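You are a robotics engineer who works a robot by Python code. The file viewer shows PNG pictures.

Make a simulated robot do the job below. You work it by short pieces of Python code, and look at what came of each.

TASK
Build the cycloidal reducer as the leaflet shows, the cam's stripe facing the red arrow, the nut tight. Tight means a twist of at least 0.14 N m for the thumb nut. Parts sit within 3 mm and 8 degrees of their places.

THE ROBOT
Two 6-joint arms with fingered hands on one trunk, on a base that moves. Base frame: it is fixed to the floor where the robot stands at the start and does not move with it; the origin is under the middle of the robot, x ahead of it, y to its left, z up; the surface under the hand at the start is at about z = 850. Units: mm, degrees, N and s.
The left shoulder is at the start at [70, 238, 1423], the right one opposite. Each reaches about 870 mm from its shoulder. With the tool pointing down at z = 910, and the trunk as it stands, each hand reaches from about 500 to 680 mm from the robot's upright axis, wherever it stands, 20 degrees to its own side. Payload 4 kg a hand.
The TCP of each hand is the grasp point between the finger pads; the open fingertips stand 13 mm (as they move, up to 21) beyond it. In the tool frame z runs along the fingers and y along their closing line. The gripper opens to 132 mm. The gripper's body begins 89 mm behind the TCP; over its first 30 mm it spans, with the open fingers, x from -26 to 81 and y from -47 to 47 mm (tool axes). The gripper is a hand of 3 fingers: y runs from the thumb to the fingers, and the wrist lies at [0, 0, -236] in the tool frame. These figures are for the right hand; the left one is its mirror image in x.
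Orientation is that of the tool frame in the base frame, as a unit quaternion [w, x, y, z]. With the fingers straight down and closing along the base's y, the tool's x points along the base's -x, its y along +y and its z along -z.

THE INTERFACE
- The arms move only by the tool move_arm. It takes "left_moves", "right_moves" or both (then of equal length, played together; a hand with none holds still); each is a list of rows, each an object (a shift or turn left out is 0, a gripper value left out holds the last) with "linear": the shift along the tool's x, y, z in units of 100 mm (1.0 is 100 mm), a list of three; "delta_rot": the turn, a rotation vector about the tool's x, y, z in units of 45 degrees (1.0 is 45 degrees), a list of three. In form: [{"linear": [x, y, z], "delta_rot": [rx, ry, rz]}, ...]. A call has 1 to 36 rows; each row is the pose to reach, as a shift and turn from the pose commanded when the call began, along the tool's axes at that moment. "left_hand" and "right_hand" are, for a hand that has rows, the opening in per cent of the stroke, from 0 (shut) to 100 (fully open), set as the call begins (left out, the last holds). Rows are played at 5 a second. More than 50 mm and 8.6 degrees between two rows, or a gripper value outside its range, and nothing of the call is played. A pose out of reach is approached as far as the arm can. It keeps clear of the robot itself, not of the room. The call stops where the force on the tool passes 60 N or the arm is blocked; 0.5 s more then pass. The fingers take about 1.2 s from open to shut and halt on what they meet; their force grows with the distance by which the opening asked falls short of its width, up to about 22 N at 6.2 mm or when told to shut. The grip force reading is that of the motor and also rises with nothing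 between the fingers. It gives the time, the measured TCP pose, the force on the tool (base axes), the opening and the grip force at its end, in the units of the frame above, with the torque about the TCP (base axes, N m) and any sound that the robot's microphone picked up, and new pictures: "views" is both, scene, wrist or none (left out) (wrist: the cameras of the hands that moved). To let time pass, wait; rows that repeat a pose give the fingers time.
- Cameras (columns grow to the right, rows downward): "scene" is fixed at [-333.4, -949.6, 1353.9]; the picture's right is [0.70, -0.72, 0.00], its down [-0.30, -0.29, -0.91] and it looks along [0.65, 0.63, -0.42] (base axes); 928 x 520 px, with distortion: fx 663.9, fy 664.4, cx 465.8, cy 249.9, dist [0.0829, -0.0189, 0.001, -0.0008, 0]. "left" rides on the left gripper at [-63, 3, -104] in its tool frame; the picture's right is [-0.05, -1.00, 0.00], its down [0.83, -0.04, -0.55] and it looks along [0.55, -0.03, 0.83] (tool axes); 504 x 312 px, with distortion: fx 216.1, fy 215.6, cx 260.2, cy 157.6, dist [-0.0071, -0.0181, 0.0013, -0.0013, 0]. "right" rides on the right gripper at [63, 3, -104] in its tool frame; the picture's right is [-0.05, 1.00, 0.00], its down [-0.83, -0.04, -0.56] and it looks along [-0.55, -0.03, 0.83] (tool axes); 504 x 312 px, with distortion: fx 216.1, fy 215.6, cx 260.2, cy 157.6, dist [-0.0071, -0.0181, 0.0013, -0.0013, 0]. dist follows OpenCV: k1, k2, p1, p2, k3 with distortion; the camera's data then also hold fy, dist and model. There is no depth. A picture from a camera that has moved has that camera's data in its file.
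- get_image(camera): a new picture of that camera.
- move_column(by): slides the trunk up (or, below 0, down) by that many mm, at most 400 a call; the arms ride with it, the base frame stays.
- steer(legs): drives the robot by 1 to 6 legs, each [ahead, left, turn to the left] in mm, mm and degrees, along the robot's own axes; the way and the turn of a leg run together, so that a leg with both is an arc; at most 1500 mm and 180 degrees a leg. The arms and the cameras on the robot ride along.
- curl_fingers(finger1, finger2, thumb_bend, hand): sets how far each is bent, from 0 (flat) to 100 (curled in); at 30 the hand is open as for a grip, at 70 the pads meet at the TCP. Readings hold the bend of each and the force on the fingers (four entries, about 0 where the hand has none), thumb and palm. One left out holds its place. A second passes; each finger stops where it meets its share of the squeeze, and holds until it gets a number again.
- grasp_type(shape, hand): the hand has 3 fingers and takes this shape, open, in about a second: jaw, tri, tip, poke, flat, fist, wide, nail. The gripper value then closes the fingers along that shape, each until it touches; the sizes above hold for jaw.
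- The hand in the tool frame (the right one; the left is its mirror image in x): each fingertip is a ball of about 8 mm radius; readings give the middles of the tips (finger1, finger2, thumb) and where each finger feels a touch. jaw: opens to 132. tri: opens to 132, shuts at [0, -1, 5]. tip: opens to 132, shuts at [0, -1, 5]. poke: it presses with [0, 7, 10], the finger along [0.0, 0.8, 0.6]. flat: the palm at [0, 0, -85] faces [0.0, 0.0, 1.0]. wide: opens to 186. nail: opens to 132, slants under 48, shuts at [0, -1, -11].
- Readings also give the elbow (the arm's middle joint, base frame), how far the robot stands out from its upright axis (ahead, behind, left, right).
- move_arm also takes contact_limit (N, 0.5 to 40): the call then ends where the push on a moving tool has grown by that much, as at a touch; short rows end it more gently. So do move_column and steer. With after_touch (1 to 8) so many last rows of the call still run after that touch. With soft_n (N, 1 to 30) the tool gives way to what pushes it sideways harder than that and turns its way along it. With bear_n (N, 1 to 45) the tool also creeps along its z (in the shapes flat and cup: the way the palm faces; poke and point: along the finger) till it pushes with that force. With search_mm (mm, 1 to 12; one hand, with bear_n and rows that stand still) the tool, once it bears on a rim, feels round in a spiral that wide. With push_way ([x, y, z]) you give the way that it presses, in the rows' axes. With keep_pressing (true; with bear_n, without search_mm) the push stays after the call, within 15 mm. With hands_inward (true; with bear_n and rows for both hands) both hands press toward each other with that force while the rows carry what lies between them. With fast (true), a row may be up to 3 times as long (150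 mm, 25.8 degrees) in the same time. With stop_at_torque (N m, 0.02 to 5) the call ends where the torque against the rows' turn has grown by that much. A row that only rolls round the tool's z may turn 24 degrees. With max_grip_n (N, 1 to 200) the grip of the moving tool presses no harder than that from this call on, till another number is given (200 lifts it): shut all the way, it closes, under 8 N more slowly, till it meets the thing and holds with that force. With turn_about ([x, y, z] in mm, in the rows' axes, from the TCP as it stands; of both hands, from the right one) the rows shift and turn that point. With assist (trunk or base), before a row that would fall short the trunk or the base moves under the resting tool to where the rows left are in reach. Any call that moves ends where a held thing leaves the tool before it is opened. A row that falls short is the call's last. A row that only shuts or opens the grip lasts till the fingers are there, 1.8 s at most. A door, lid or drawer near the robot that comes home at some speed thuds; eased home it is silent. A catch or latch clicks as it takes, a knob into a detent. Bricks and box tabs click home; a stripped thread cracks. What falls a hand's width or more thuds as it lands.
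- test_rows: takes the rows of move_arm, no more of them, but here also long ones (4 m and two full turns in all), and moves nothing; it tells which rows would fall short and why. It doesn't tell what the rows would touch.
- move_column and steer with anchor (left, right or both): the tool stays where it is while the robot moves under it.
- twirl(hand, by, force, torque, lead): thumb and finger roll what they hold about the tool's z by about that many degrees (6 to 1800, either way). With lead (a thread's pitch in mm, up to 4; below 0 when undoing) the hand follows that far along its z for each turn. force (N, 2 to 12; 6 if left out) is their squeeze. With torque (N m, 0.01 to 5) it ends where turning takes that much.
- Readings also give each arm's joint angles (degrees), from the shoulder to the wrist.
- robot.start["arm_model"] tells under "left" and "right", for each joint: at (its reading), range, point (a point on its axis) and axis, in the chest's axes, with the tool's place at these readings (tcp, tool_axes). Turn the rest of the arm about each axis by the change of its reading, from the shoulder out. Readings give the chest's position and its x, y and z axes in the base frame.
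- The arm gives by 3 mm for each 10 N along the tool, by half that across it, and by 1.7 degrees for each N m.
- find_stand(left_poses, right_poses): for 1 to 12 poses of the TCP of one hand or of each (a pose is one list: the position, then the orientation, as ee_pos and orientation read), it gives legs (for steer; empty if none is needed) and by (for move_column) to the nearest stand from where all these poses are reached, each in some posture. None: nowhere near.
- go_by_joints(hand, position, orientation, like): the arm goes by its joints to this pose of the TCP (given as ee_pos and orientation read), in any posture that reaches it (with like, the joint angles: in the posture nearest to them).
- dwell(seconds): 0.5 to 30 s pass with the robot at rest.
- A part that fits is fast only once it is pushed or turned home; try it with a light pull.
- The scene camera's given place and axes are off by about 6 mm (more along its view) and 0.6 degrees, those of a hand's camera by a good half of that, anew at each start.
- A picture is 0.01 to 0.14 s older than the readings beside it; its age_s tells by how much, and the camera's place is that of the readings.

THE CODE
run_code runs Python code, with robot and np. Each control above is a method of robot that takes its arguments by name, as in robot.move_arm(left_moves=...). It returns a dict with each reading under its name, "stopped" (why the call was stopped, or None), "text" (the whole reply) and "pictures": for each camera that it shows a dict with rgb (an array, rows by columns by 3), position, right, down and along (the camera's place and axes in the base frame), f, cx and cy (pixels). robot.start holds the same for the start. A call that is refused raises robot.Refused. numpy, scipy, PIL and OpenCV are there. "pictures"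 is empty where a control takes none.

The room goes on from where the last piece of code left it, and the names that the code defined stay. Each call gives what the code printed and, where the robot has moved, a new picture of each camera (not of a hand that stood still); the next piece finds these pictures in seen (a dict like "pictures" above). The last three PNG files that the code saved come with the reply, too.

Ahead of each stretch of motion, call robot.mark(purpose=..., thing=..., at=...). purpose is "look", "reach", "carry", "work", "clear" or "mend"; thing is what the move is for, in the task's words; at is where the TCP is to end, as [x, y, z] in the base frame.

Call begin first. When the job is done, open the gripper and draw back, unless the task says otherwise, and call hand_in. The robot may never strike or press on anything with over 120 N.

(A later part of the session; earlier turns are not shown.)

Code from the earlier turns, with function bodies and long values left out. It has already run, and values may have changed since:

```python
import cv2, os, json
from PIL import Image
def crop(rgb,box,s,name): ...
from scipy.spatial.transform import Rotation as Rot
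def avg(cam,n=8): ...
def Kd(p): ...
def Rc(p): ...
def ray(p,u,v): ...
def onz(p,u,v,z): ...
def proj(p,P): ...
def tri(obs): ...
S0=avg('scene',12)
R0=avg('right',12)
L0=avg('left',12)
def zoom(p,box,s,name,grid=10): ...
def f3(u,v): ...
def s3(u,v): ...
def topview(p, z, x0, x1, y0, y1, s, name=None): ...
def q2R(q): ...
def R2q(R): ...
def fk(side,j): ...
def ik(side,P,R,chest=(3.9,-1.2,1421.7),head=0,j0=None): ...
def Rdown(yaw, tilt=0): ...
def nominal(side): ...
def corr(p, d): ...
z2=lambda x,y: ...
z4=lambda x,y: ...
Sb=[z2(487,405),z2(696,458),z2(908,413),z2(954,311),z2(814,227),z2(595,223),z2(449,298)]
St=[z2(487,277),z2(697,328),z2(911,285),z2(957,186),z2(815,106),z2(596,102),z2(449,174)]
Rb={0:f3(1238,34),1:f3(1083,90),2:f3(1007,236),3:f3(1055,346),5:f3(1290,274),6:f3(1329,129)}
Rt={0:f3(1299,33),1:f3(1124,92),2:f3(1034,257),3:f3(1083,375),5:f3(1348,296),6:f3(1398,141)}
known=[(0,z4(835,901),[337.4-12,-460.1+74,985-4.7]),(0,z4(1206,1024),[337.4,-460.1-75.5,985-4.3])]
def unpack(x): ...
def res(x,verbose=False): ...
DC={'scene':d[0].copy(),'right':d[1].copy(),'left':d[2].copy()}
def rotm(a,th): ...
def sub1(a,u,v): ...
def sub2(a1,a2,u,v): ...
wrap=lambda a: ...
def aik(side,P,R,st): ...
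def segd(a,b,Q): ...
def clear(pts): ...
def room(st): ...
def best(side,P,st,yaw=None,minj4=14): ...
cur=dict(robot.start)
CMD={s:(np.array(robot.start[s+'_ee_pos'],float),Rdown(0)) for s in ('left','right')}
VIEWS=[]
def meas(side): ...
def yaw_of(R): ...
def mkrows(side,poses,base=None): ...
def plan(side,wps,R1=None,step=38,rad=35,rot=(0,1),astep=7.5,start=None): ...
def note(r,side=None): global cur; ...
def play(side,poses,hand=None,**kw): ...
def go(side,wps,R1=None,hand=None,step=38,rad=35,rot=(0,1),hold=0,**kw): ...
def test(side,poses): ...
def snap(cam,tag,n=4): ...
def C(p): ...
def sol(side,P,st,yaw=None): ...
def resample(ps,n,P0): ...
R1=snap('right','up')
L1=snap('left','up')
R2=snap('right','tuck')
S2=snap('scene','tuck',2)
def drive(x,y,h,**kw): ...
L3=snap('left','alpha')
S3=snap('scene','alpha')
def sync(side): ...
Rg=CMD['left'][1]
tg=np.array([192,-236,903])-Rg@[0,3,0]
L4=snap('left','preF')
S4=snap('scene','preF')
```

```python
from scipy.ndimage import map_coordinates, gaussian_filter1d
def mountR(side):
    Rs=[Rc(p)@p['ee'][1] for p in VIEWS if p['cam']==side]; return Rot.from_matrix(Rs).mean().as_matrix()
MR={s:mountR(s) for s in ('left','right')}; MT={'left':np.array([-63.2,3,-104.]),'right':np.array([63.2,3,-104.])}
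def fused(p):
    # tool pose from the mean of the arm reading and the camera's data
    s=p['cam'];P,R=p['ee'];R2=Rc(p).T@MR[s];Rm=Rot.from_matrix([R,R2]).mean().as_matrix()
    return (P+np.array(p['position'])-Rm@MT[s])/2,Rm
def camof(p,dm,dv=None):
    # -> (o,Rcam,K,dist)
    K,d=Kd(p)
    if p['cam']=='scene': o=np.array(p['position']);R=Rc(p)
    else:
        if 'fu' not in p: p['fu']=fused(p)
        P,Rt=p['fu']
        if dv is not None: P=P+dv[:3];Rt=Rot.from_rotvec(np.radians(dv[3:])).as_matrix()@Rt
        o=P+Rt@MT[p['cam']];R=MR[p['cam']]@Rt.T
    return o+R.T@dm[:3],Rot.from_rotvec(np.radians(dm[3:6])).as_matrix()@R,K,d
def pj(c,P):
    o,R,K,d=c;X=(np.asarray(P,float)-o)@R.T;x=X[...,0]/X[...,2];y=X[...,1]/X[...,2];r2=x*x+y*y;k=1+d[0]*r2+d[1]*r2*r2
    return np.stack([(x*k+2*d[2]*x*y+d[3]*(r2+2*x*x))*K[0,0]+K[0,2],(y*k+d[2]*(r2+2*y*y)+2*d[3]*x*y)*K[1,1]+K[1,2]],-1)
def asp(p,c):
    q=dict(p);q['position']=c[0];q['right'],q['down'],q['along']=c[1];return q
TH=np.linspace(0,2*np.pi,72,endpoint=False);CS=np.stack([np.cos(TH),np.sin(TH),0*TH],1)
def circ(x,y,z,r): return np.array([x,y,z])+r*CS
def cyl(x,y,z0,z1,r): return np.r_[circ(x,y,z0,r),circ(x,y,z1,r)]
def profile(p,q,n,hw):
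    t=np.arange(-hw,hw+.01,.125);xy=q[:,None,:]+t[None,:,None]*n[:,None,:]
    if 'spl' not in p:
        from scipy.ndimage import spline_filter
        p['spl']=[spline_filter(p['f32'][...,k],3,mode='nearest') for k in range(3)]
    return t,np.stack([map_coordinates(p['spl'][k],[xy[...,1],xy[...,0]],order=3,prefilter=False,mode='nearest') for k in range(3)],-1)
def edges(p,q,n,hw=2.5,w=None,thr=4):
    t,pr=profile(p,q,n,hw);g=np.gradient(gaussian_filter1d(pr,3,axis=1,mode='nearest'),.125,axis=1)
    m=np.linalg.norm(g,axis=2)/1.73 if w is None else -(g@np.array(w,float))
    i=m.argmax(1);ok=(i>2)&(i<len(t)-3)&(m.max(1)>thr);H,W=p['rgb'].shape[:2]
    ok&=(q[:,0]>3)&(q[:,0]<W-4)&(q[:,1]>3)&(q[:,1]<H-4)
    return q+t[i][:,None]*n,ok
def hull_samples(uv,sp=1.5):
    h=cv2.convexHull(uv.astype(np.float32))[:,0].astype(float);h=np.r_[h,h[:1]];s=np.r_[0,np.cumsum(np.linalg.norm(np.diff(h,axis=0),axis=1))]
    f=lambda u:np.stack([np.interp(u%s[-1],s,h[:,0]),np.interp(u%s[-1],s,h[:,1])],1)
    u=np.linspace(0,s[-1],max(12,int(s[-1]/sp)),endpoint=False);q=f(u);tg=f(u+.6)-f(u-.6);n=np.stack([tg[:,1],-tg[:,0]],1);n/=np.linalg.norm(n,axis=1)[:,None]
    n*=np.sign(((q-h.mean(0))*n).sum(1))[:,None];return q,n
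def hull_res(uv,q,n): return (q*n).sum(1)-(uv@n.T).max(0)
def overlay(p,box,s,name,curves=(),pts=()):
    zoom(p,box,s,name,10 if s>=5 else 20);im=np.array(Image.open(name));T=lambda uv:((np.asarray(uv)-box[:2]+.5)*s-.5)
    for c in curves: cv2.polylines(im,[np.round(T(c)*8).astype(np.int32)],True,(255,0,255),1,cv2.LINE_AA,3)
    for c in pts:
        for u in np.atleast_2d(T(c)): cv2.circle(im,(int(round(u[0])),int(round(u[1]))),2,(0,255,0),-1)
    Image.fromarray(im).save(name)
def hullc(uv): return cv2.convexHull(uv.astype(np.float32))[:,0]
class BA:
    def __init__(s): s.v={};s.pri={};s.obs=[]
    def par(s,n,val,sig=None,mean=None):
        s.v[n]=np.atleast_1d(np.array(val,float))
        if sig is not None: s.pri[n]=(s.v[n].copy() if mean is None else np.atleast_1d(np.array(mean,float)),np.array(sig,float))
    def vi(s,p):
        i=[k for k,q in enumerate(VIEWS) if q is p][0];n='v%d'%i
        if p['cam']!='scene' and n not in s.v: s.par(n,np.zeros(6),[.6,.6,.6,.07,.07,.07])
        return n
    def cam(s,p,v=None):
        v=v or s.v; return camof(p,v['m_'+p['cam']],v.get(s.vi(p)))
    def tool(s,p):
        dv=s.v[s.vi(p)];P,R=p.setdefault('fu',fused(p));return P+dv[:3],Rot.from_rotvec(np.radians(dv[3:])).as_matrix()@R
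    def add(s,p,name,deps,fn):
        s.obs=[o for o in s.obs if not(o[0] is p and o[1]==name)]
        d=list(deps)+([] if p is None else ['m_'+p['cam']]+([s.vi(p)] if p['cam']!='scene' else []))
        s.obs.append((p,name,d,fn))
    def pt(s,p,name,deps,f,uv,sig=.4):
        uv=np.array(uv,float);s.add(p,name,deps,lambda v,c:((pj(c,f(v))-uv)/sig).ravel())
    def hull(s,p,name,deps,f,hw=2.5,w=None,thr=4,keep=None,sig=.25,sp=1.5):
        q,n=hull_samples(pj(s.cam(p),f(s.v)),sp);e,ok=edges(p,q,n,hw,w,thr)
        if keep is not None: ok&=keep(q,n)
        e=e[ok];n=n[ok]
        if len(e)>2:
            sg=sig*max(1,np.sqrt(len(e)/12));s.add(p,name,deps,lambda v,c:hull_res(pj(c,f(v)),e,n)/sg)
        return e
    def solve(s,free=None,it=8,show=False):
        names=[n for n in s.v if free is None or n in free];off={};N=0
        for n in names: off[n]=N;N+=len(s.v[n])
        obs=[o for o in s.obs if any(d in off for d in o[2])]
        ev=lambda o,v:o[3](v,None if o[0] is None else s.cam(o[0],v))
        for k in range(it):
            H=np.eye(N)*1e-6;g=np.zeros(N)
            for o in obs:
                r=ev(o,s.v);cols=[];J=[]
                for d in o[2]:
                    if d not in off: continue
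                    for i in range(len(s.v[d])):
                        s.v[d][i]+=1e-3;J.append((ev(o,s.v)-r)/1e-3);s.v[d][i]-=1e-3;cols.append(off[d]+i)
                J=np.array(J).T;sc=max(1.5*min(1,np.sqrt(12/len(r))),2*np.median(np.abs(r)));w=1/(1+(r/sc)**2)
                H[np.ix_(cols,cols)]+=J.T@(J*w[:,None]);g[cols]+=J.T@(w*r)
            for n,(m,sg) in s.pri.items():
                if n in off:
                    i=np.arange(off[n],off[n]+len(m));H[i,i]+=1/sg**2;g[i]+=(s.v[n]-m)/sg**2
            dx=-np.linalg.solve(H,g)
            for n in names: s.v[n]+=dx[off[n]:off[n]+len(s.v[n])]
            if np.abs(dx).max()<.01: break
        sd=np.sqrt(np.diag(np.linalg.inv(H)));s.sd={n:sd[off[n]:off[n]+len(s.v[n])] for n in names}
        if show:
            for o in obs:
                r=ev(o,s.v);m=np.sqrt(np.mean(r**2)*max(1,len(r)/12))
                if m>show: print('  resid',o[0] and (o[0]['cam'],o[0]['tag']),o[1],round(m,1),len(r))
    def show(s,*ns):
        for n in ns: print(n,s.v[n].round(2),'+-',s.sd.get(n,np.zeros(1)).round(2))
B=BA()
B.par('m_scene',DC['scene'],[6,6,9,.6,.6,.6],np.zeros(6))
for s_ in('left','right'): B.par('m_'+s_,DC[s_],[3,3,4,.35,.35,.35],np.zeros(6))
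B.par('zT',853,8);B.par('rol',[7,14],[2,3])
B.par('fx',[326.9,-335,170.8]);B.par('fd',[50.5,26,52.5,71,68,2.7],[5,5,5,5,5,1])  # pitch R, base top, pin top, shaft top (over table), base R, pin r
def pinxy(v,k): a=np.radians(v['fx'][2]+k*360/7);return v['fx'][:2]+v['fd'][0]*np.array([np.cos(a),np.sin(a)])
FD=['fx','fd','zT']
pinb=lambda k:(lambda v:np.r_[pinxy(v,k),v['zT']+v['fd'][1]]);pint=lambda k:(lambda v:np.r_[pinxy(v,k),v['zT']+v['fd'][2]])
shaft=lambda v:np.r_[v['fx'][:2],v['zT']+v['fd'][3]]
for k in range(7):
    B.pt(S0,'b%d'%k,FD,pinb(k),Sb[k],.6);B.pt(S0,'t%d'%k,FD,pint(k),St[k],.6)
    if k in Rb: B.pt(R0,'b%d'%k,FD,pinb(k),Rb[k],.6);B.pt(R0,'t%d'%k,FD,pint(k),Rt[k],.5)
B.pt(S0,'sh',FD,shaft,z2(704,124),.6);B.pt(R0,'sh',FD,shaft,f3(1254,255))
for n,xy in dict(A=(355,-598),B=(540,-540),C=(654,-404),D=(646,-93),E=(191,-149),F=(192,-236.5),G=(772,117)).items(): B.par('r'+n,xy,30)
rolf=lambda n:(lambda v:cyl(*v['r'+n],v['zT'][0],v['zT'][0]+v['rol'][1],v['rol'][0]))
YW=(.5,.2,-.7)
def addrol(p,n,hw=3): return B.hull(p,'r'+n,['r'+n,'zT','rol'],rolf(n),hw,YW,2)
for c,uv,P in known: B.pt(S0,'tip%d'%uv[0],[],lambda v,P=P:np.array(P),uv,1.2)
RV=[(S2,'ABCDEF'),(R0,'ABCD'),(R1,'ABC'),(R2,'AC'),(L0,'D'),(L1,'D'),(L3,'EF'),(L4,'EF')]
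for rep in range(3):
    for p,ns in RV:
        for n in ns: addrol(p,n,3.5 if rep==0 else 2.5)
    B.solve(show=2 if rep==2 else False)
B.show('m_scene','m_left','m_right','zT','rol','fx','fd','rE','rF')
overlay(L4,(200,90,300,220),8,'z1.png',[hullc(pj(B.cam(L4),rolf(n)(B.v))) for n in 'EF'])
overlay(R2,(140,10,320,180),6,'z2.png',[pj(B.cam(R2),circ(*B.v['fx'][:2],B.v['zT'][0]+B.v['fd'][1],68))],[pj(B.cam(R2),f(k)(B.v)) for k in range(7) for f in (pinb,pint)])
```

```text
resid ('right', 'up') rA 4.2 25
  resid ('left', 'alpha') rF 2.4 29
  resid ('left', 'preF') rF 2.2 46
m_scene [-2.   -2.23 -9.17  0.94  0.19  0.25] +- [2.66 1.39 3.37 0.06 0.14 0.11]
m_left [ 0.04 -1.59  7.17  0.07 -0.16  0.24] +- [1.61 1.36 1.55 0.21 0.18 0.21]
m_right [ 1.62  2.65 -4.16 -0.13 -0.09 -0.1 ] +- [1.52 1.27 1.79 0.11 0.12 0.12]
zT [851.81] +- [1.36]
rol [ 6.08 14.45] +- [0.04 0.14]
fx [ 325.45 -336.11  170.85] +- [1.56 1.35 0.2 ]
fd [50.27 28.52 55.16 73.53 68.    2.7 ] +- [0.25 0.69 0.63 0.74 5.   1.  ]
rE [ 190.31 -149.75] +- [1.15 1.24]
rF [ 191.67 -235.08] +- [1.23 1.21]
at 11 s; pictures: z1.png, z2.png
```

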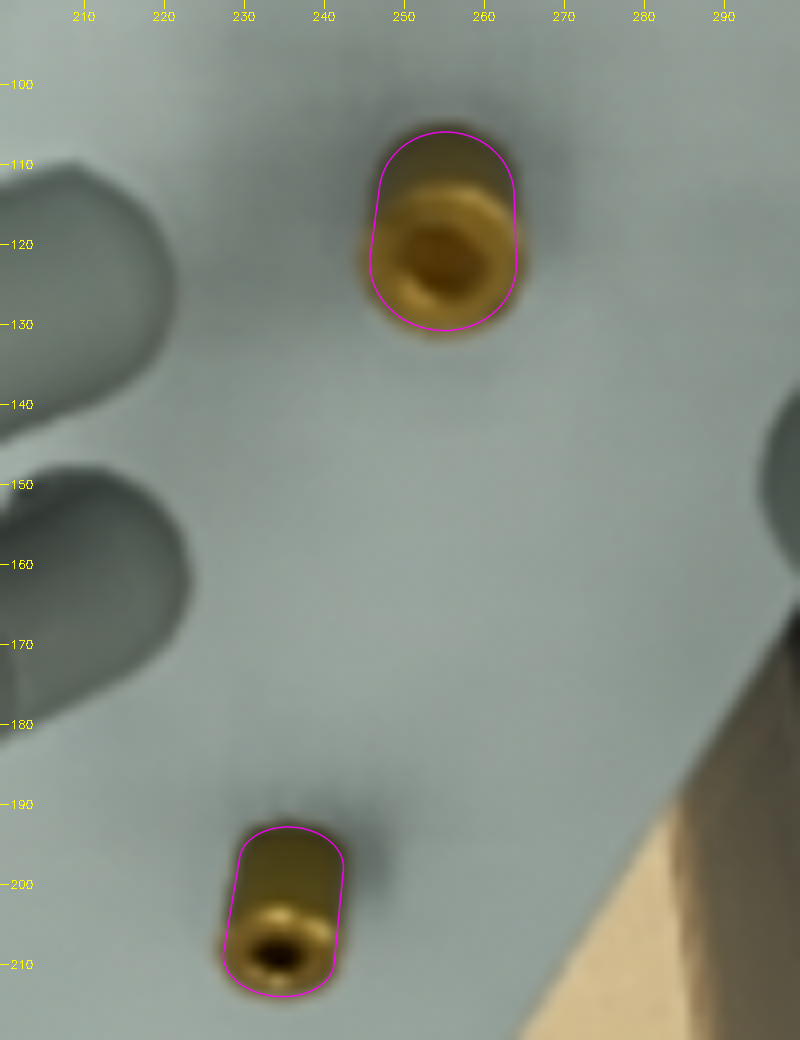

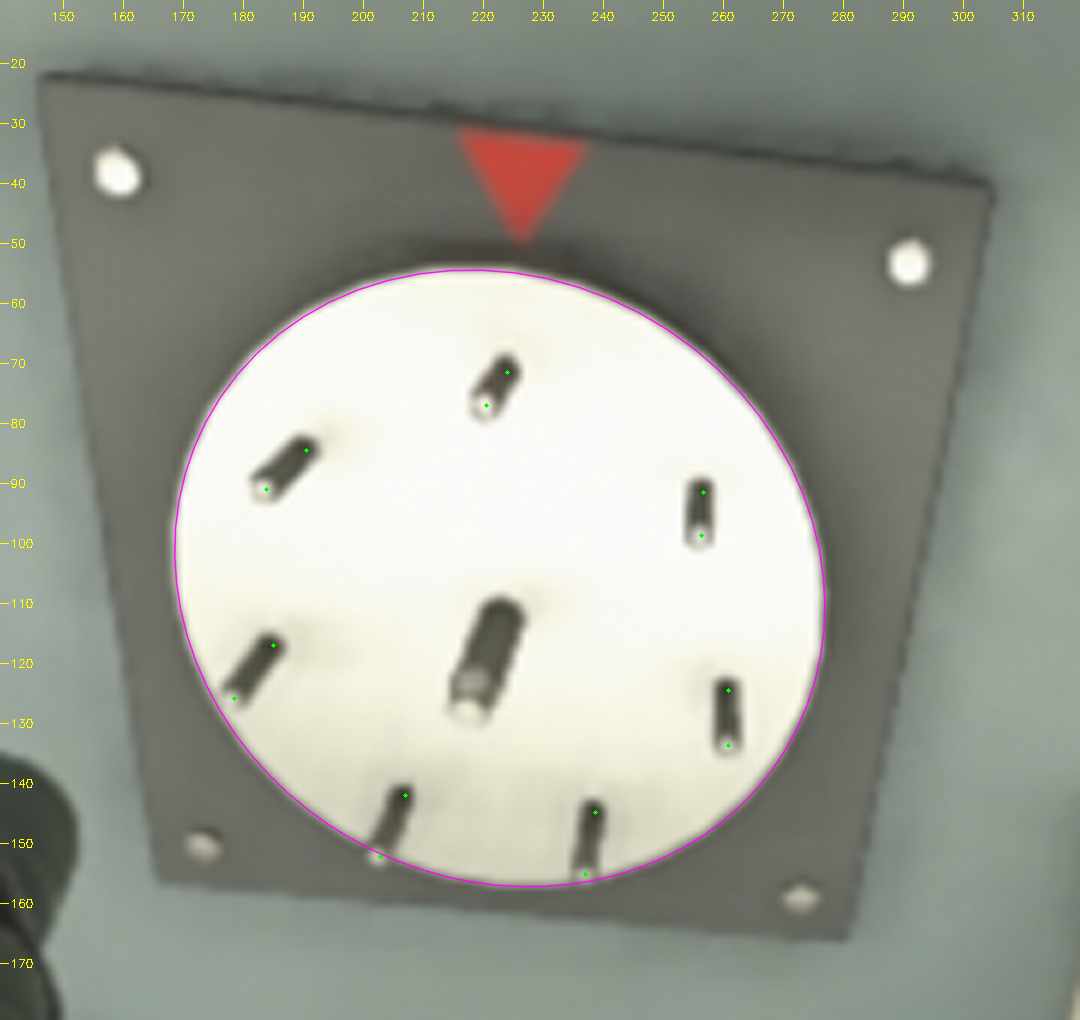

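```python
YW=(0,-.3,-.7)
SPH=np.random.RandomState(0).randn(1500,3);SPH/=np.linalg.norm(SPH,axis=1)[:,None]
def sph(c,r,o):
    a=c-o;D=np.linalg.norm(a);a/=D;e1=np.cross(a,[.3,.5,.1]);e1/=np.linalg.norm(e1);e2=np.cross(a,e1)
    return c+r*D/np.sqrt(D*D-r*r)*(np.outer(CS[:,0],e1)+np.outer(CS[:,1],e2))
basef=lambda v:circ(*v['fx'][:2],v['zT'][0]+v['fd'][1],v['fd'][4])
def addbase(p,keep=None,hw=2.5): return B.hull(p,'base',FD,basef,hw,(.33,.33,.33),8,keep,sp=3)
B.par('pl',[80,10.,2.5,92],[10,4,2,10])   # screw offset, plate top, screw head top, half side
def platept(v,i,j,kind):
    a=np.radians(v['fx'][2]);u=np.array([np.cos(a),np.sin(a)]);w=np.array([-u[1],u[0]]);h=v['pl'][0] if kind=='s' else v['pl'][3]
    return np.r_[v['fx'][:2]+h*(i*u+j*w),v['zT']+v['pl'][1]+(v['pl'][2] if kind=='s' else 0)]
def addpl(p,i,j,kind,uv,sig=.4): B.pt(p,f'{kind}{i}{j}',FD+['pl'],lambda v:platept(v,i,j,kind),uv,sig)
zz=lambda x0,y0,s:(lambda x,y:(x0+(x+.5)/s-.5,y0+(y+.5)/s-.5))
z=zz(140,10,6)
for i,j,a,b in [(1,1,(118,173),(38,74)),(1,-1,(909,262),(995,185)),(-1,1,(203,847),(156,881)),(-1,-1,(800,898),(849,941))]:
    addpl(R2,i,j,'s',z(*a));addpl(R2,i,j,'c',z(*b),.7)
for i,j,a,b in [(1,1,(623,693),(607,768)),(1,-1,(162,367),(66,373)),(-1,1,(1251,447),(1358,467))]:
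    addpl(S0,i,j,'s',z2(*a));addpl(S0,i,j,'c',z2(*b),.6)
addpl(R0,-1,1,'s',f3(881,385));addpl(R0,-1,1,'c',f3(838,408),.7)
addpl(L3,1,-1,'s',zz(170,30,6)(142,80));addpl(L4,1,-1,'s',(147.8,73.3),.6)
for k,(b,t) in enumerate([((506,369),(484,405)),((304,448),(265,488)),((270,646),(235,697)),((403,796),(380,855)),((593,811),(585,873)),((727,689),(728,745)),((701,490),(700,535))]):
    B.pt(R2,'b%d'%k,FD,pinb(k),z(*b),.6);B.pt(R2,'t%d'%k,FD,pint(k),z(*t),.5)
B.pt(R2,'sh',FD,shaft,z(467,708),.5)
TIP0=np.array([[-12,27.3,5.2],[12,27.3,5.2],[0,-28.3,3.8]])
for Sx,Lx,z,uvs in [(S3,L3,zz(315,160,7),[(490,372),(405,347),(264,450)]),(S4,L4,zz(315,190,7),[(520,558),(438,533),(303,652)])]:
    P,R=B.tool(Lx)
    for i in range(3): B.pt(Sx,'tip%d'%i,[],lambda v,Q=P+R@TIP0[i]:Q,z(*uvs[i]),1.0)
B.par('tipr',8,.5);B.par('tips',TIP0.ravel(),.5)
def addtips(p,par='tips',keeps=None):
    out=[]
    for i in range(3):
        def f(v,i=i,n=B.vi(p)):
            dv=v[n];P,R=p['fu'];P=P+dv[:3];R=Rot.from_rotvec(np.radians(dv[3:])).as_matrix()@R
            return sph(P+R@v[par][3*i:3*i+3],v['tipr'][0],P+R@MT[p['cam']])
        kp=(lambda q,n:n@[.9,-.4]>.25) if i<2 else (lambda q,n:n@[-.85,-.5]>.35)
        out.append(B.hull(p,'tip%d'%i,[par,'tipr'],f,4,(-.33,-.33,-.33),4,kp,sig=.4))
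    return out
for rep in range(3):
    for p,ns in RV:
        for n in ns: addrol(p,n,2.5)
    for p in (R0,R1,R2): addbase(p)
    e=addtips(L3)
    B.solve(show=2 if rep==2 else False)
B.show('m_scene','m_left','m_right','zT','rol','fx','fd','pl','rE','rF','tips','tipr')
P,R=B.tool(L4);c=B.cam(L4)
overlay(L4,(180,90,340,220),7,'z1.png',[hullc(pj(c,rolf(n)(B.v))) for n in 'EF']+[pj(c,sph(P+R@B.v['tips'][3*i:3*i+3],B.v['tipr'][0],c[0])) for i in range(3)],e)
print(P,R.T@(np.r_[B.v['rF'],B.v['zT']]-P))
```

```text
resid ('left', 'preF') s1-1 2.5 2
  resid ('right', 'start') rA 3.8 33
  resid ('right', 'up') rA 4.4 26
  resid ('left', 'start') rD 2.6 28
  resid ('left', 'up') rD 3.1 24
  resid ('left', 'alpha') tip2 3.7 6
m_scene [-1.52 -3.1  -8.22  1.01  0.24  0.07] +- [2.08 0.98 2.25 0.05 0.12 0.06]
m_left [ 0.2  -2.39  7.37  0.32 -0.25 -0.31] +- [0.45 0.52 0.87 0.18 0.13 0.18]
m_right [-0.09  2.67 -5.98 -0.41 -0.08 -0.11] +- [0.88 0.79 0.9  0.07 0.1  0.11]
zT [851.75] +- [0.72]
rol [ 6.76 12.93] +- [0.04 0.15]
fx [ 322.76 -337.8   170.85] +- [0.71 0.74 0.14]
fd [50.09 29.42 56.62 74.95 67.78  2.7 ] +- [0.16 0.33 0.34 0.55 0.17 1.  ]
pl [75.34 10.3   2.71 89.5 ] +- [0.23 0.54 0.58 0.32]
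rE [ 190.04 -149.25] +- [0.45 0.68]
rF [ 190.86 -235.32] +- [0.47 0.59]
tips [-11.38  27.4    4.96  11.72  27.54   5.27  -0.35 -28.41   3.97] +- [0.35 0.32 0.47 0.37 0.32 0.44 0.35 0.42 0.47]
tipr [7.85] +- [0.13]
[ 188.73210246 -236.13368593  901.23548644] [ 0.17284654  2.16727004 49.49176962]
at 11 s; pictures: z1.png
```

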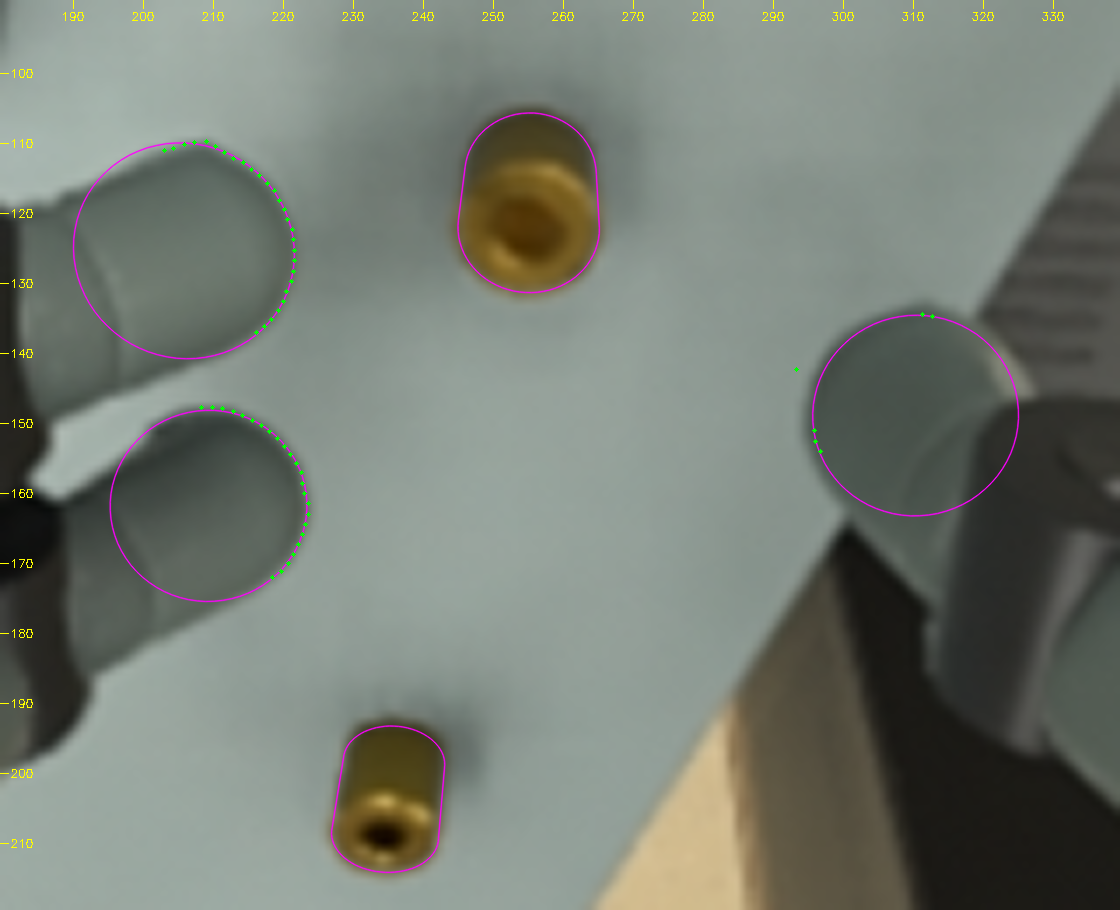

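```python
for s_ in('left','right'): B.pri['m_'+s_]=(np.zeros(6),np.array([3.5,3.5,6,.35,.35,.35]))
B.obs=[o for o in B.obs if not(o[0] is L3 and o[1].startswith('tip')) and not(o[1]=='rA' and o[0]['cam']=='right')]
for rep in range(2): addtips(L4);B.solve()
P,R=B.tool(L4);off=R.T@(np.r_[B.v['rF'],B.v['zT']]-P);print(off);B.show('m_left','zT','tips')
def rel(side,steps,yaws=None):
    P0,R0_=CMD[side]; return [(P0+np.array(d,float),R0_ if yaws is None else Rdown(yaw_of(R0_)+yaws[i])) for i,d in enumerate(steps)]
d=R@np.array([off[0],off[1]-3,0]);d[2]=0;h=off[2]-13.2
zs=[5,10,15,20,25,29,32,h-2.5,h-1.7,h-.9,h-.1,h+.7,h+1.5,h+2.3,h+3]
r=play('left',rel('left',[d*min(1,z/15)-[0,0,z] for z in zs]),contact_limit=2)
print(cur['left_fingertips'])
```

```text
[-3.71615775e-02  1.93843354e+00  5.00372252e+01]
m_left [ 1.   -2.19  6.4   0.24 -0.05 -0.25] +- [0.46 0.52 0.88 0.18 0.13 0.18]
zT [851.42] +- [0.74]
tips [-11.38  27.44   4.96  11.86  27.62   5.22  -0.43 -28.54   3.88] +- [0.35 0.32 0.47 0.37 0.31 0.44 0.35 0.42 0.46]
t=14.1 left pos [ 188.8 -237.1  865.1] cmd [ 188.8 -237.1  865.1] yaw -79.4 tilt [-0.   0.2] F [0.3, 0.0, 0.8] T [0.03, -0.03, 0.0] gap 39.2 gf 0.1 ff [0.4, 0.0, 0.0, 0.0, 0.2, 0.1] stop stopped in row 15 (left hand): the force on the tool changed by as much as was asked; the commanded pose now lies on the row's line, as far along as the tool got
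  | left joints allow a turn about the tool's z of: [260.0, -80.0] | stopped in row 15 (left hand): the force on the tool changed by as much as was asked; the commanded pose now lies on the row's line, as far along as the tool got
[[-11.2, 28.4, 4.8], [12.4, 27.2, 5.7], [-0.8, -28.5, 3.5]]
at 14 s; pictures: scene, left
```

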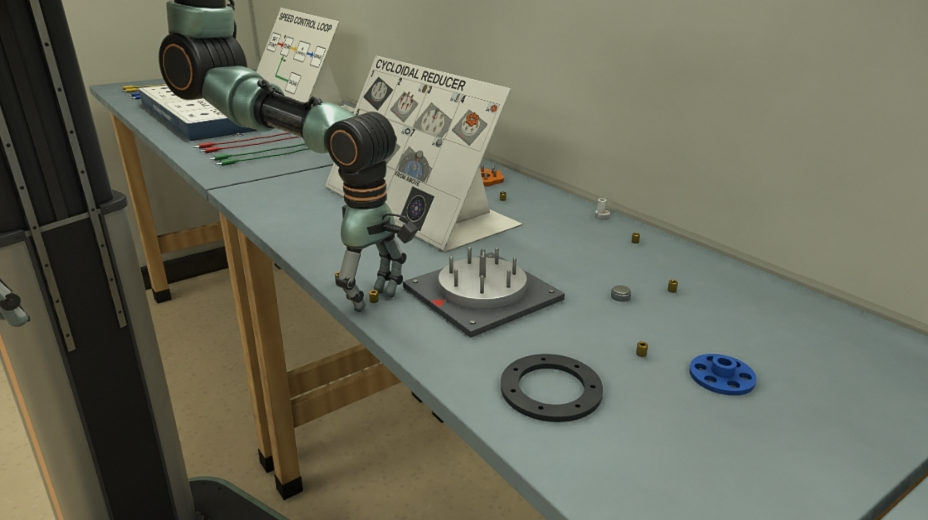

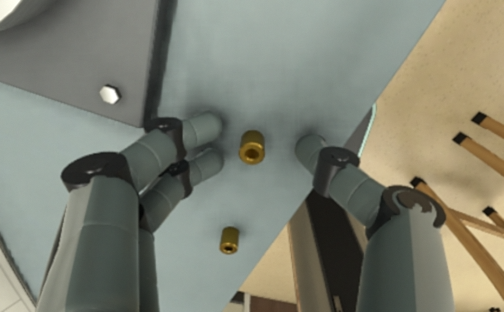

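```python
L5=snap('left','atF')
for rep in range(2):
    for n in 'EF': addrol(L5,n)
    n5=B.vi(L5);B.add(L5,'touch',['zT'],lambda v,c:(L5['fu'][0][2]+v[n5][2]-13.1-v['zT'])/.4)
    B.solve()
P,R=B.tool(L5);off=R.T@(np.r_[B.v['rF'],B.v['zT']]-P);print(P,off);B.show('m_left','zT','rol')
robot.mark(purpose='reach',thing='roller',at=[float(x) for x in P])
r=play('left',rel('left',[(0,0,.8)]*3),hand=0,max_grip_n=8)
print(cur['left_fingertips'],cur['left_bend']);print(r['text'])
L6=snap('left','holdF');S6=snap('scene','holdF')
zoom(L6,(180,90,340,220),7,'z1.png');zoom(S6,(320,210,430,320),8,'z2.png')
```

```text
[ 188.03133627 -236.86108538  864.14527591] [ 0.76315136  3.14296585 12.97545028]
m_left [ 0.79 -2.34  7.57  0.25 -0.13 -0.14] +- [0.43 0.46 0.61 0.15 0.12 0.16]
zT [851.18] +- [0.48]
rol [ 6.8  14.02] +- [0.04 0.13]
t=15.2 left pos [ 188.8 -236.4  864.3] cmd [ 188.8 -237.1  865.9] yaw -79.4 tilt [-0.   0.2] F [0.2, -0.3, 0.1] T [0.02, 0.01, -0.01] gap 12.4 gf 0.1 ff [0.1, 0.0, 0.0, 0.1, 0.0, 0.0] stop None
  | left joints allow a turn about the tool's z of: [260.0, -80.0]
[[-12.2, 15.0, 4.8], [11.9, 14.0, 5.2], [0.8, -15.2, 3.7]] [66.0, 66.0, 66.0]
time_s: 15.2
left_ee_pos: [188.8, -236.4, 864.3]
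left_orientation: [-0.001, 0.639, 0.77, 0.001]
left_force: [0.2, -0.3, 0.1]
left_mean force: [-0.03, -0.27, 0.14]
left_wrist_torque: [0.02, 0.01, -0.01]
left_finger_gap: 12.4
left_gripper_force: 0.1
left_shape: jaw
left_bend: [66.0, 66.0, 66.0]
left_finger forces: [0.1, 0.0, 0.0, 0.1, 0.0, 0.0]
left_fingertips: [[-12.2, 15.0, 4.8], [11.9, 14.0, 5.2], [0.8, -15.2, 3.7]]
left_joint angles: [-12.5, -4.5, 0.0, 95.9, -4.5, -83.5, 89.5]
left_elbow: [135.9, 67.9, 1165.6]
right_ee_pos: [-314.7, -275.9, 1032.4]
right_orientation: [-0.001, 0.639, 0.769, 0.001]
right_force: [1.0, 0.3, 0.2]
right_mean force: [0.24, 0.04, -0.02]
right_wrist_torque: [-0.07, 0.04, -0.02]
right_finger_gap: 131.9
right_gripper_force: 0.1
right_shape: jaw
right_bend: [30.0, 30.0, 30.0]
right_finger forces: [0.0, 0.0, 0.1, 0.0, 0.0, 0.1]
right_fingertips: [[12.0, 73.8, 4.6], [-12.0, 74.0, 4.7], [0.3, -75.7, 4.3]]
right_joint angles: [-22.4, 23.6, 0.0, 132.6, 22.8, -107.1, -73.5]
right_elbow: [-442.5, 4.7, 1201.4]
left joints allow a turn about the tool's z of: [260.0, -80.0]
trunk travel left (down, up): [-931.0, 9.0]
robot x, y, heading: [-82.9, 56.4, -79.6]
stands out: [428.0, 262.0, 296.0, 435.0]
chest position: [-82.9, 57.8, 1485.6]
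chest axes: [[0.1839, -0.9829, -0.0009], [0.9829, 0.1839, 0.0005], [-0.0003, -0.001, 1.0]]
at 15 s; pictures: scene, left, z1.png, z2.png
```

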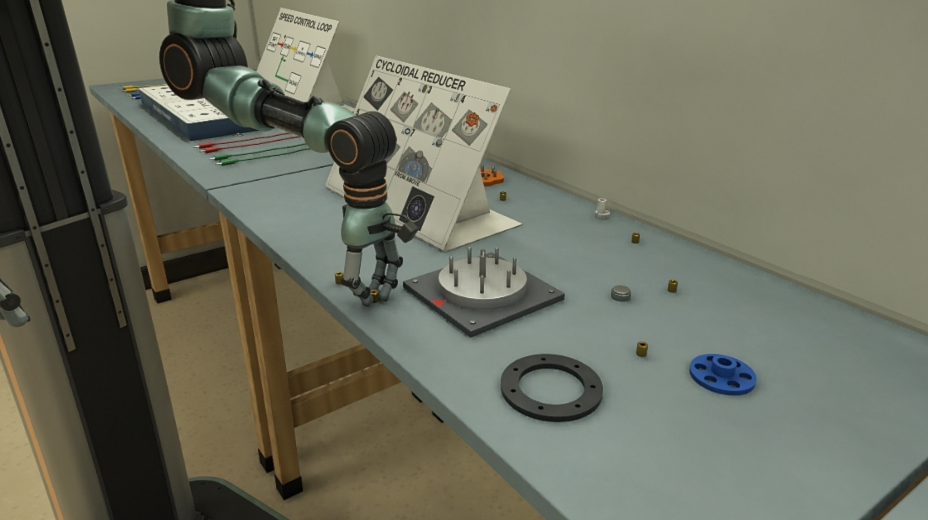

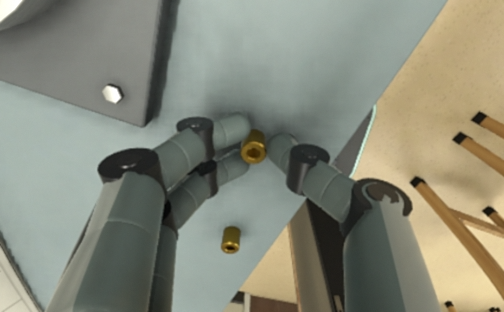

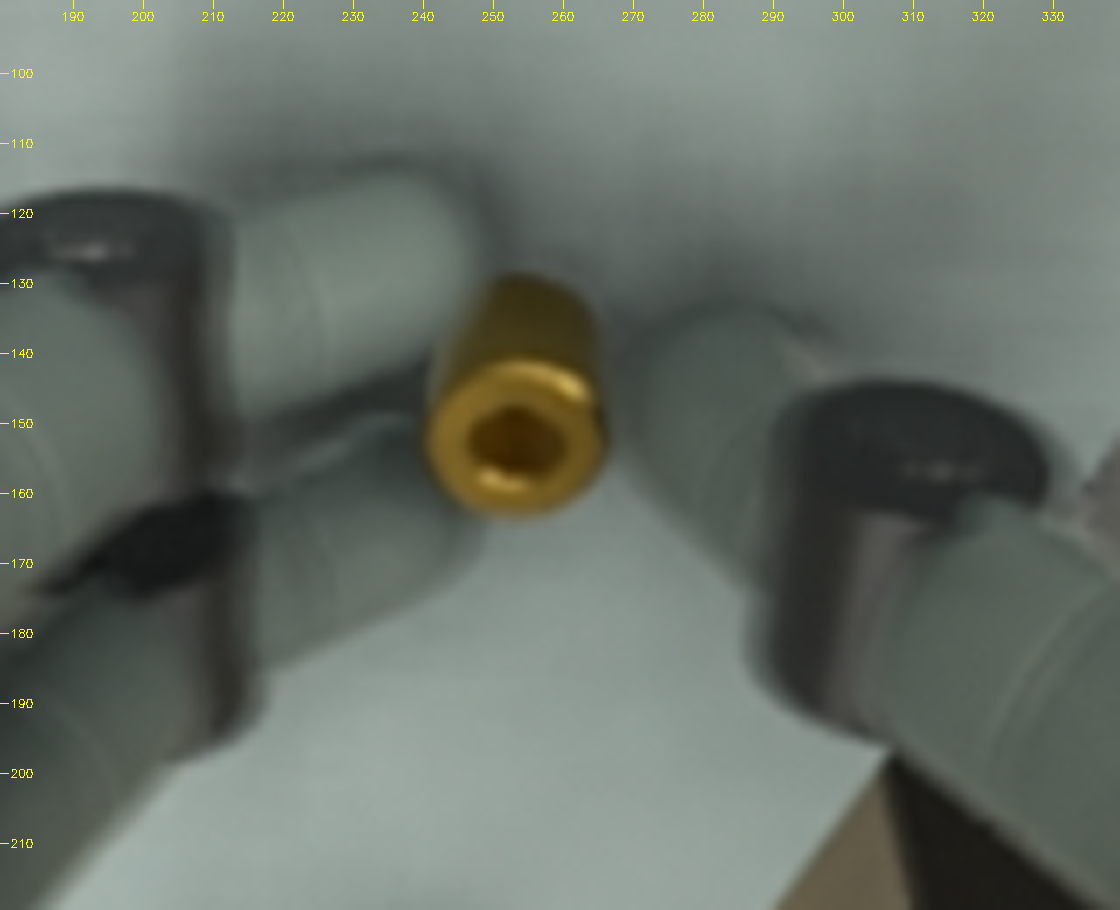

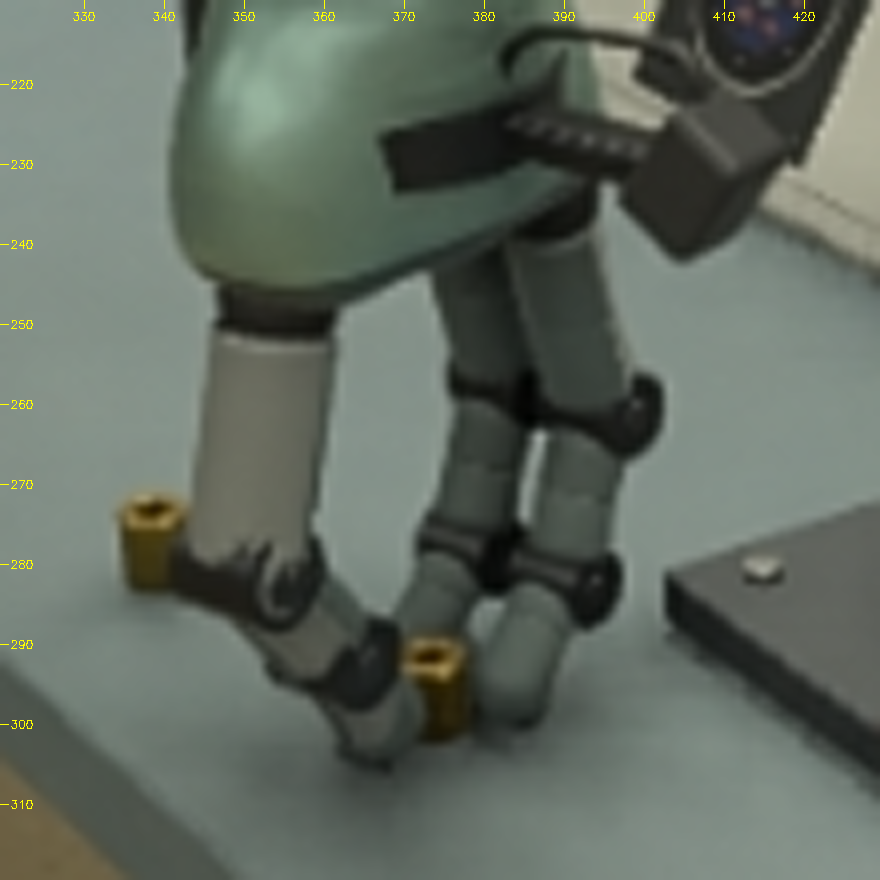

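```python
r=note(robot.dwell(seconds=.5),'left');print(cur['left_fingertips'],cur['left_bend'])
VIEWS.remove(L6) if False else None
L6=snap('left','holdF');S6=snap('scene','holdF')
zoom(L6,(180,90,340,220),7,'z1.png');zoom(S6,(320,210,430,320),8,'z2.png')
```

```text
t=16.0 left pos [ 189.  -236.4  864.2] cmd [ 188.8 -237.1  865.9] yaw -79.4 tilt [-0.   0.2] F [-0.4, 0.7, -0.6] T [0.01, 0.01, 0.01] gap 3.8 gf 5.4 ff [1.7, 3.0, 0.0, 0.0, 4.0, 0.0] stop None
[[-12.6, 7.0, 5.1], [12.3, 10.9, 5.4], [0.4, -11.3, 3.9]] [70.0, 68.0, 69.0]
at 16 s; pictures: scene, z1.png, z2.png
```

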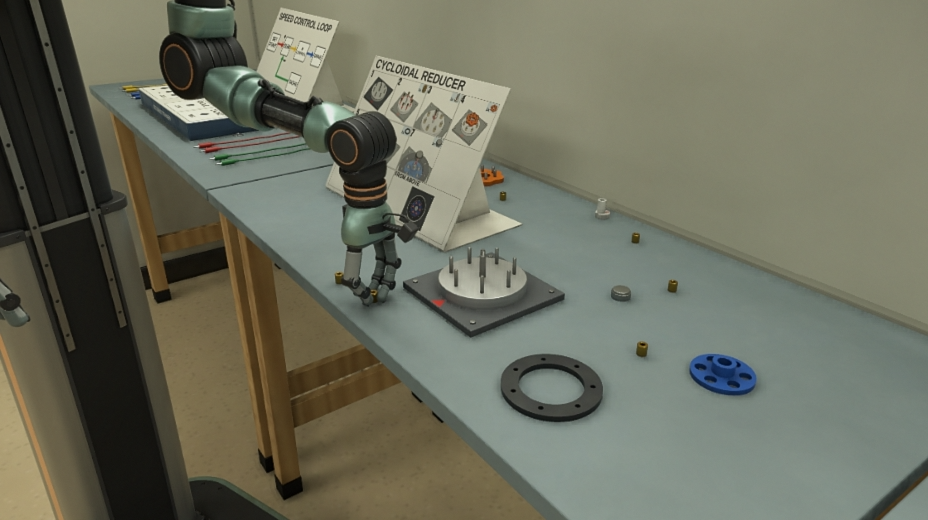

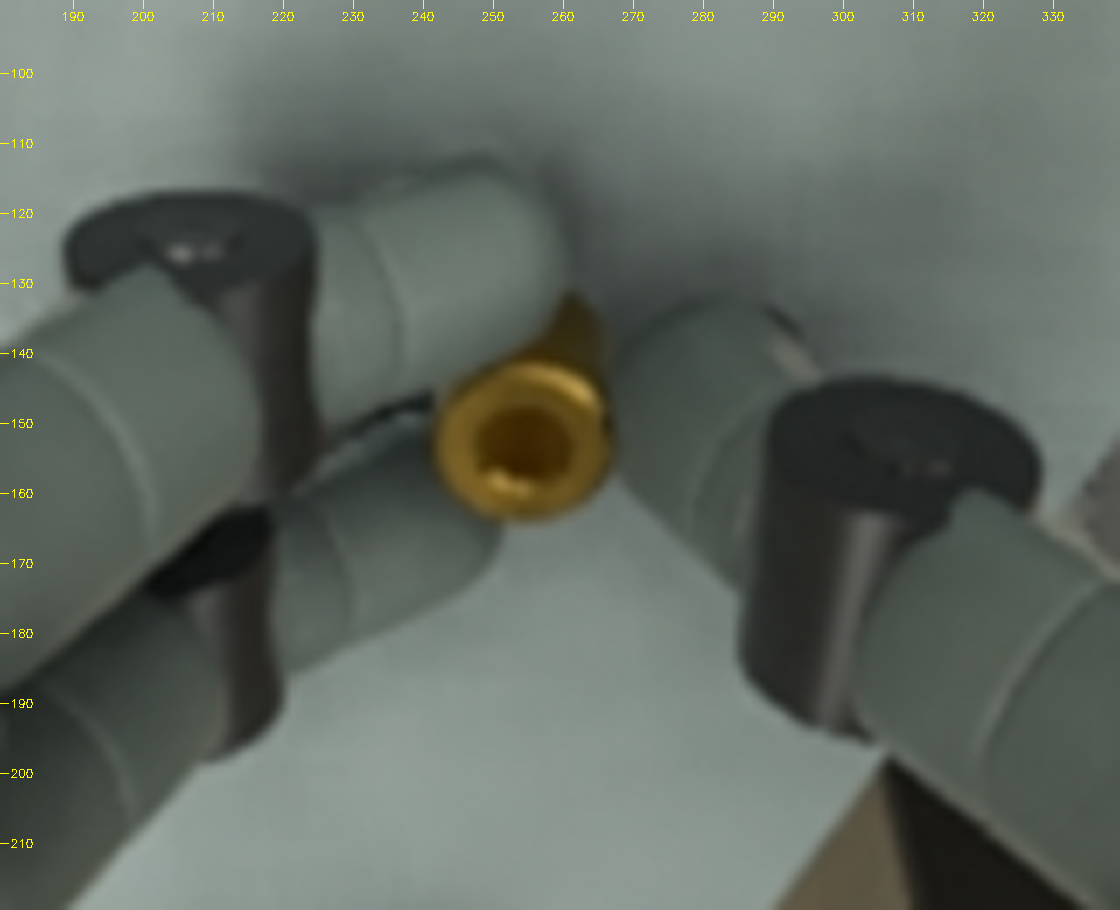

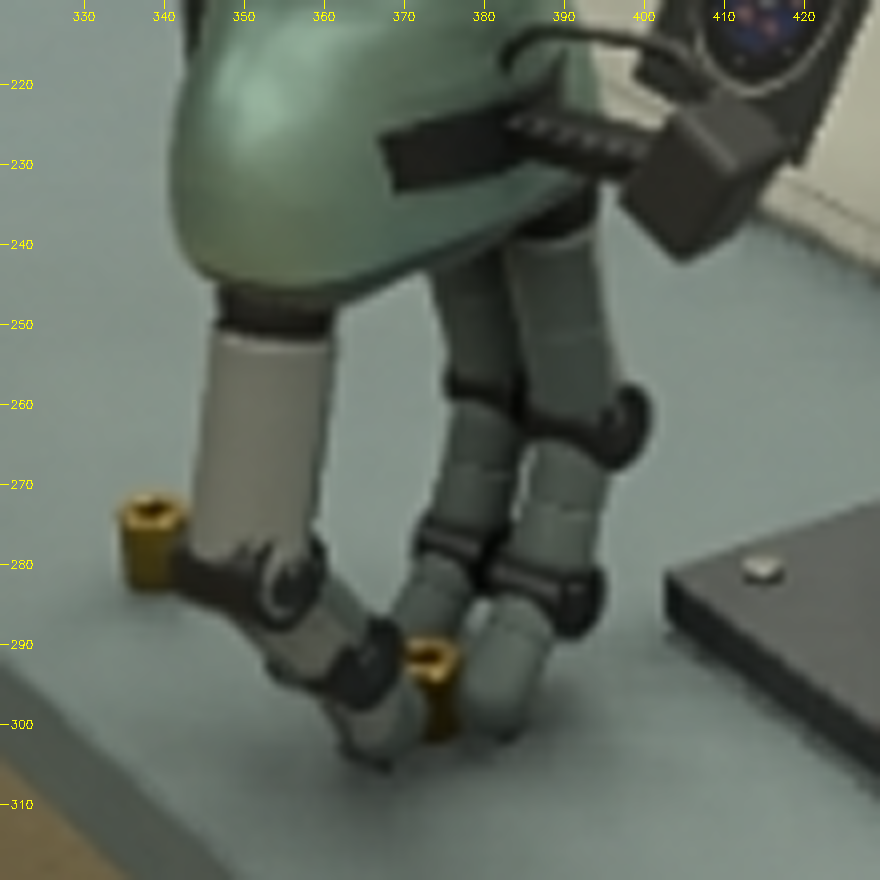

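```python
def camtool(side):
    dm=B.v['m_'+side];R=MR[side];K,d=Kd(L0)
    return MT[side]+R.T@dm[:3],Rot.from_rotvec(np.radians(dm[3:6])).as_matrix()@R,K,d
def onplane(c,uv,ax,val):
    x=cv2.undistortPoints(np.array([[uv]],float),c[2],c[3])[0,0];r=c[1].T@[x[0],x[1],1];return c[0]+r*(val-c[0][ax])/r[ax]
ct=camtool('left')
for n,uv,x in [('f1 dist',(207,125),-24),('f1 dist edge',(189,125),-24),('th dist',(309,154),-12),('th dist edge',(328.5,156),-12),('f1 mid',(138,160),-25),('f1 mid edge',(110,163),-25),('th mid',(381,194),-13),('th mid edge',(410,202),-13)]:
    print(n,onplane(ct,uv,0,x).round(1))
print('roller top',onplane(ct,(254.3,152.6),2,-.8))
Image.fromarray(cv2.resize(L6['rgb'],None,fx=2.5,fy=2.5,interpolation=cv2.INTER_CUBIC)).save('z1.png')
```

```text
f1 dist [-24.   20.4 -20.4]
f1 dist edge [-24.   27.1 -21.1]
th dist [-12.  -21.5 -19.3]
th dist edge [-12.  -29.7 -20.2]
f1 mid [-25.   34.3 -46.6]
f1 mid edge [-25.   41.1 -48.5]
th mid [-13.  -40.9 -43.9]
th mid edge [-13.  -49.1 -47.2]
roller top [ 0.30315772  1.72293764 -0.8       ]
at 16 s; pictures: z1.png
```

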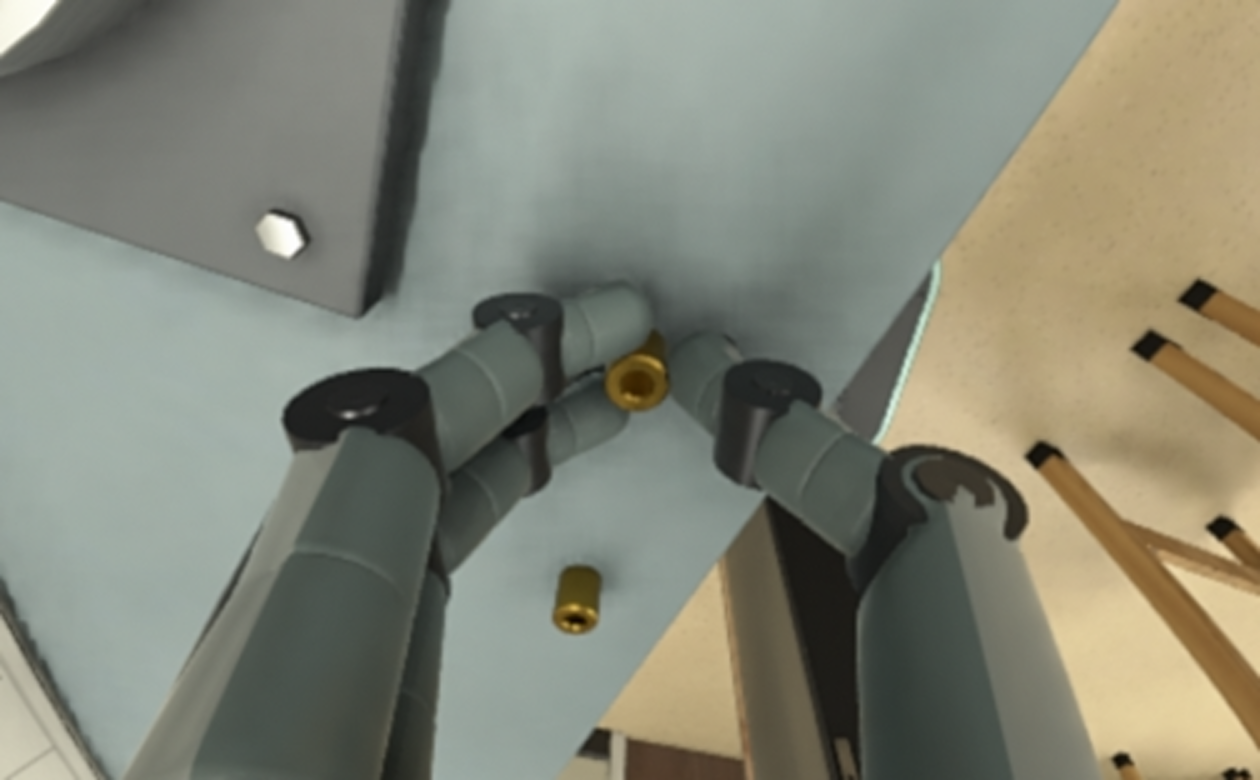

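```python
def pinP(k): return pint(k)(B.v)
BIAS=B.tool(L5)[0]-np.array([188.8,-237.1,865.1])
Rg=CMD['left'][1];tg=pinP(0)+[0,0,13+8]-Rg@[.3,1.8,0]
robot.mark(purpose='carry',thing='roller',at=[float(tg[0]),float(tg[1]),894.])
P0=CMD['left'][0]
go('left',[(P0[0],P0[1],tg[2]+8),(tg[0],tg[1],tg[2]+8),tg],step=28,rad=40)
L7=snap('left','hov0');S7=snap('scene','hov0')
c=B.cam(L7)
overlay(L7,(60,0,340,220),5,'z1.png',[pj(c,basef(B.v))],[pj(c,f(k)(B.v)) for k in range(7) for f in (pinb,pint)])
zoom(S7,(400,190,530,310),8,'z2.png');print(cur['left_fingertips'])
```

```text
t=18.3 left pos [ 272.3 -330.2  928.6] cmd [ 272.  -330.2  928.7] yaw -79.4 tilt [-0.1  0.2] F [-0.7, 0.8, 0.1] T [0.01, -0.02, 0.01] gap 1.5 gf 7.7 ff [4.0, 6.1, 0.0, 0.0, 7.6, 0.0] stop None
  | left joints allow a turn about the tool's z of: [260.0, -80.0]
[[-12.6, 7.0, 5.1], [11.3, 9.1, 6.2], [0.3, -8.9, 4.0]]
at 18 s; pictures: scene, left, z1.png, z2.png
```

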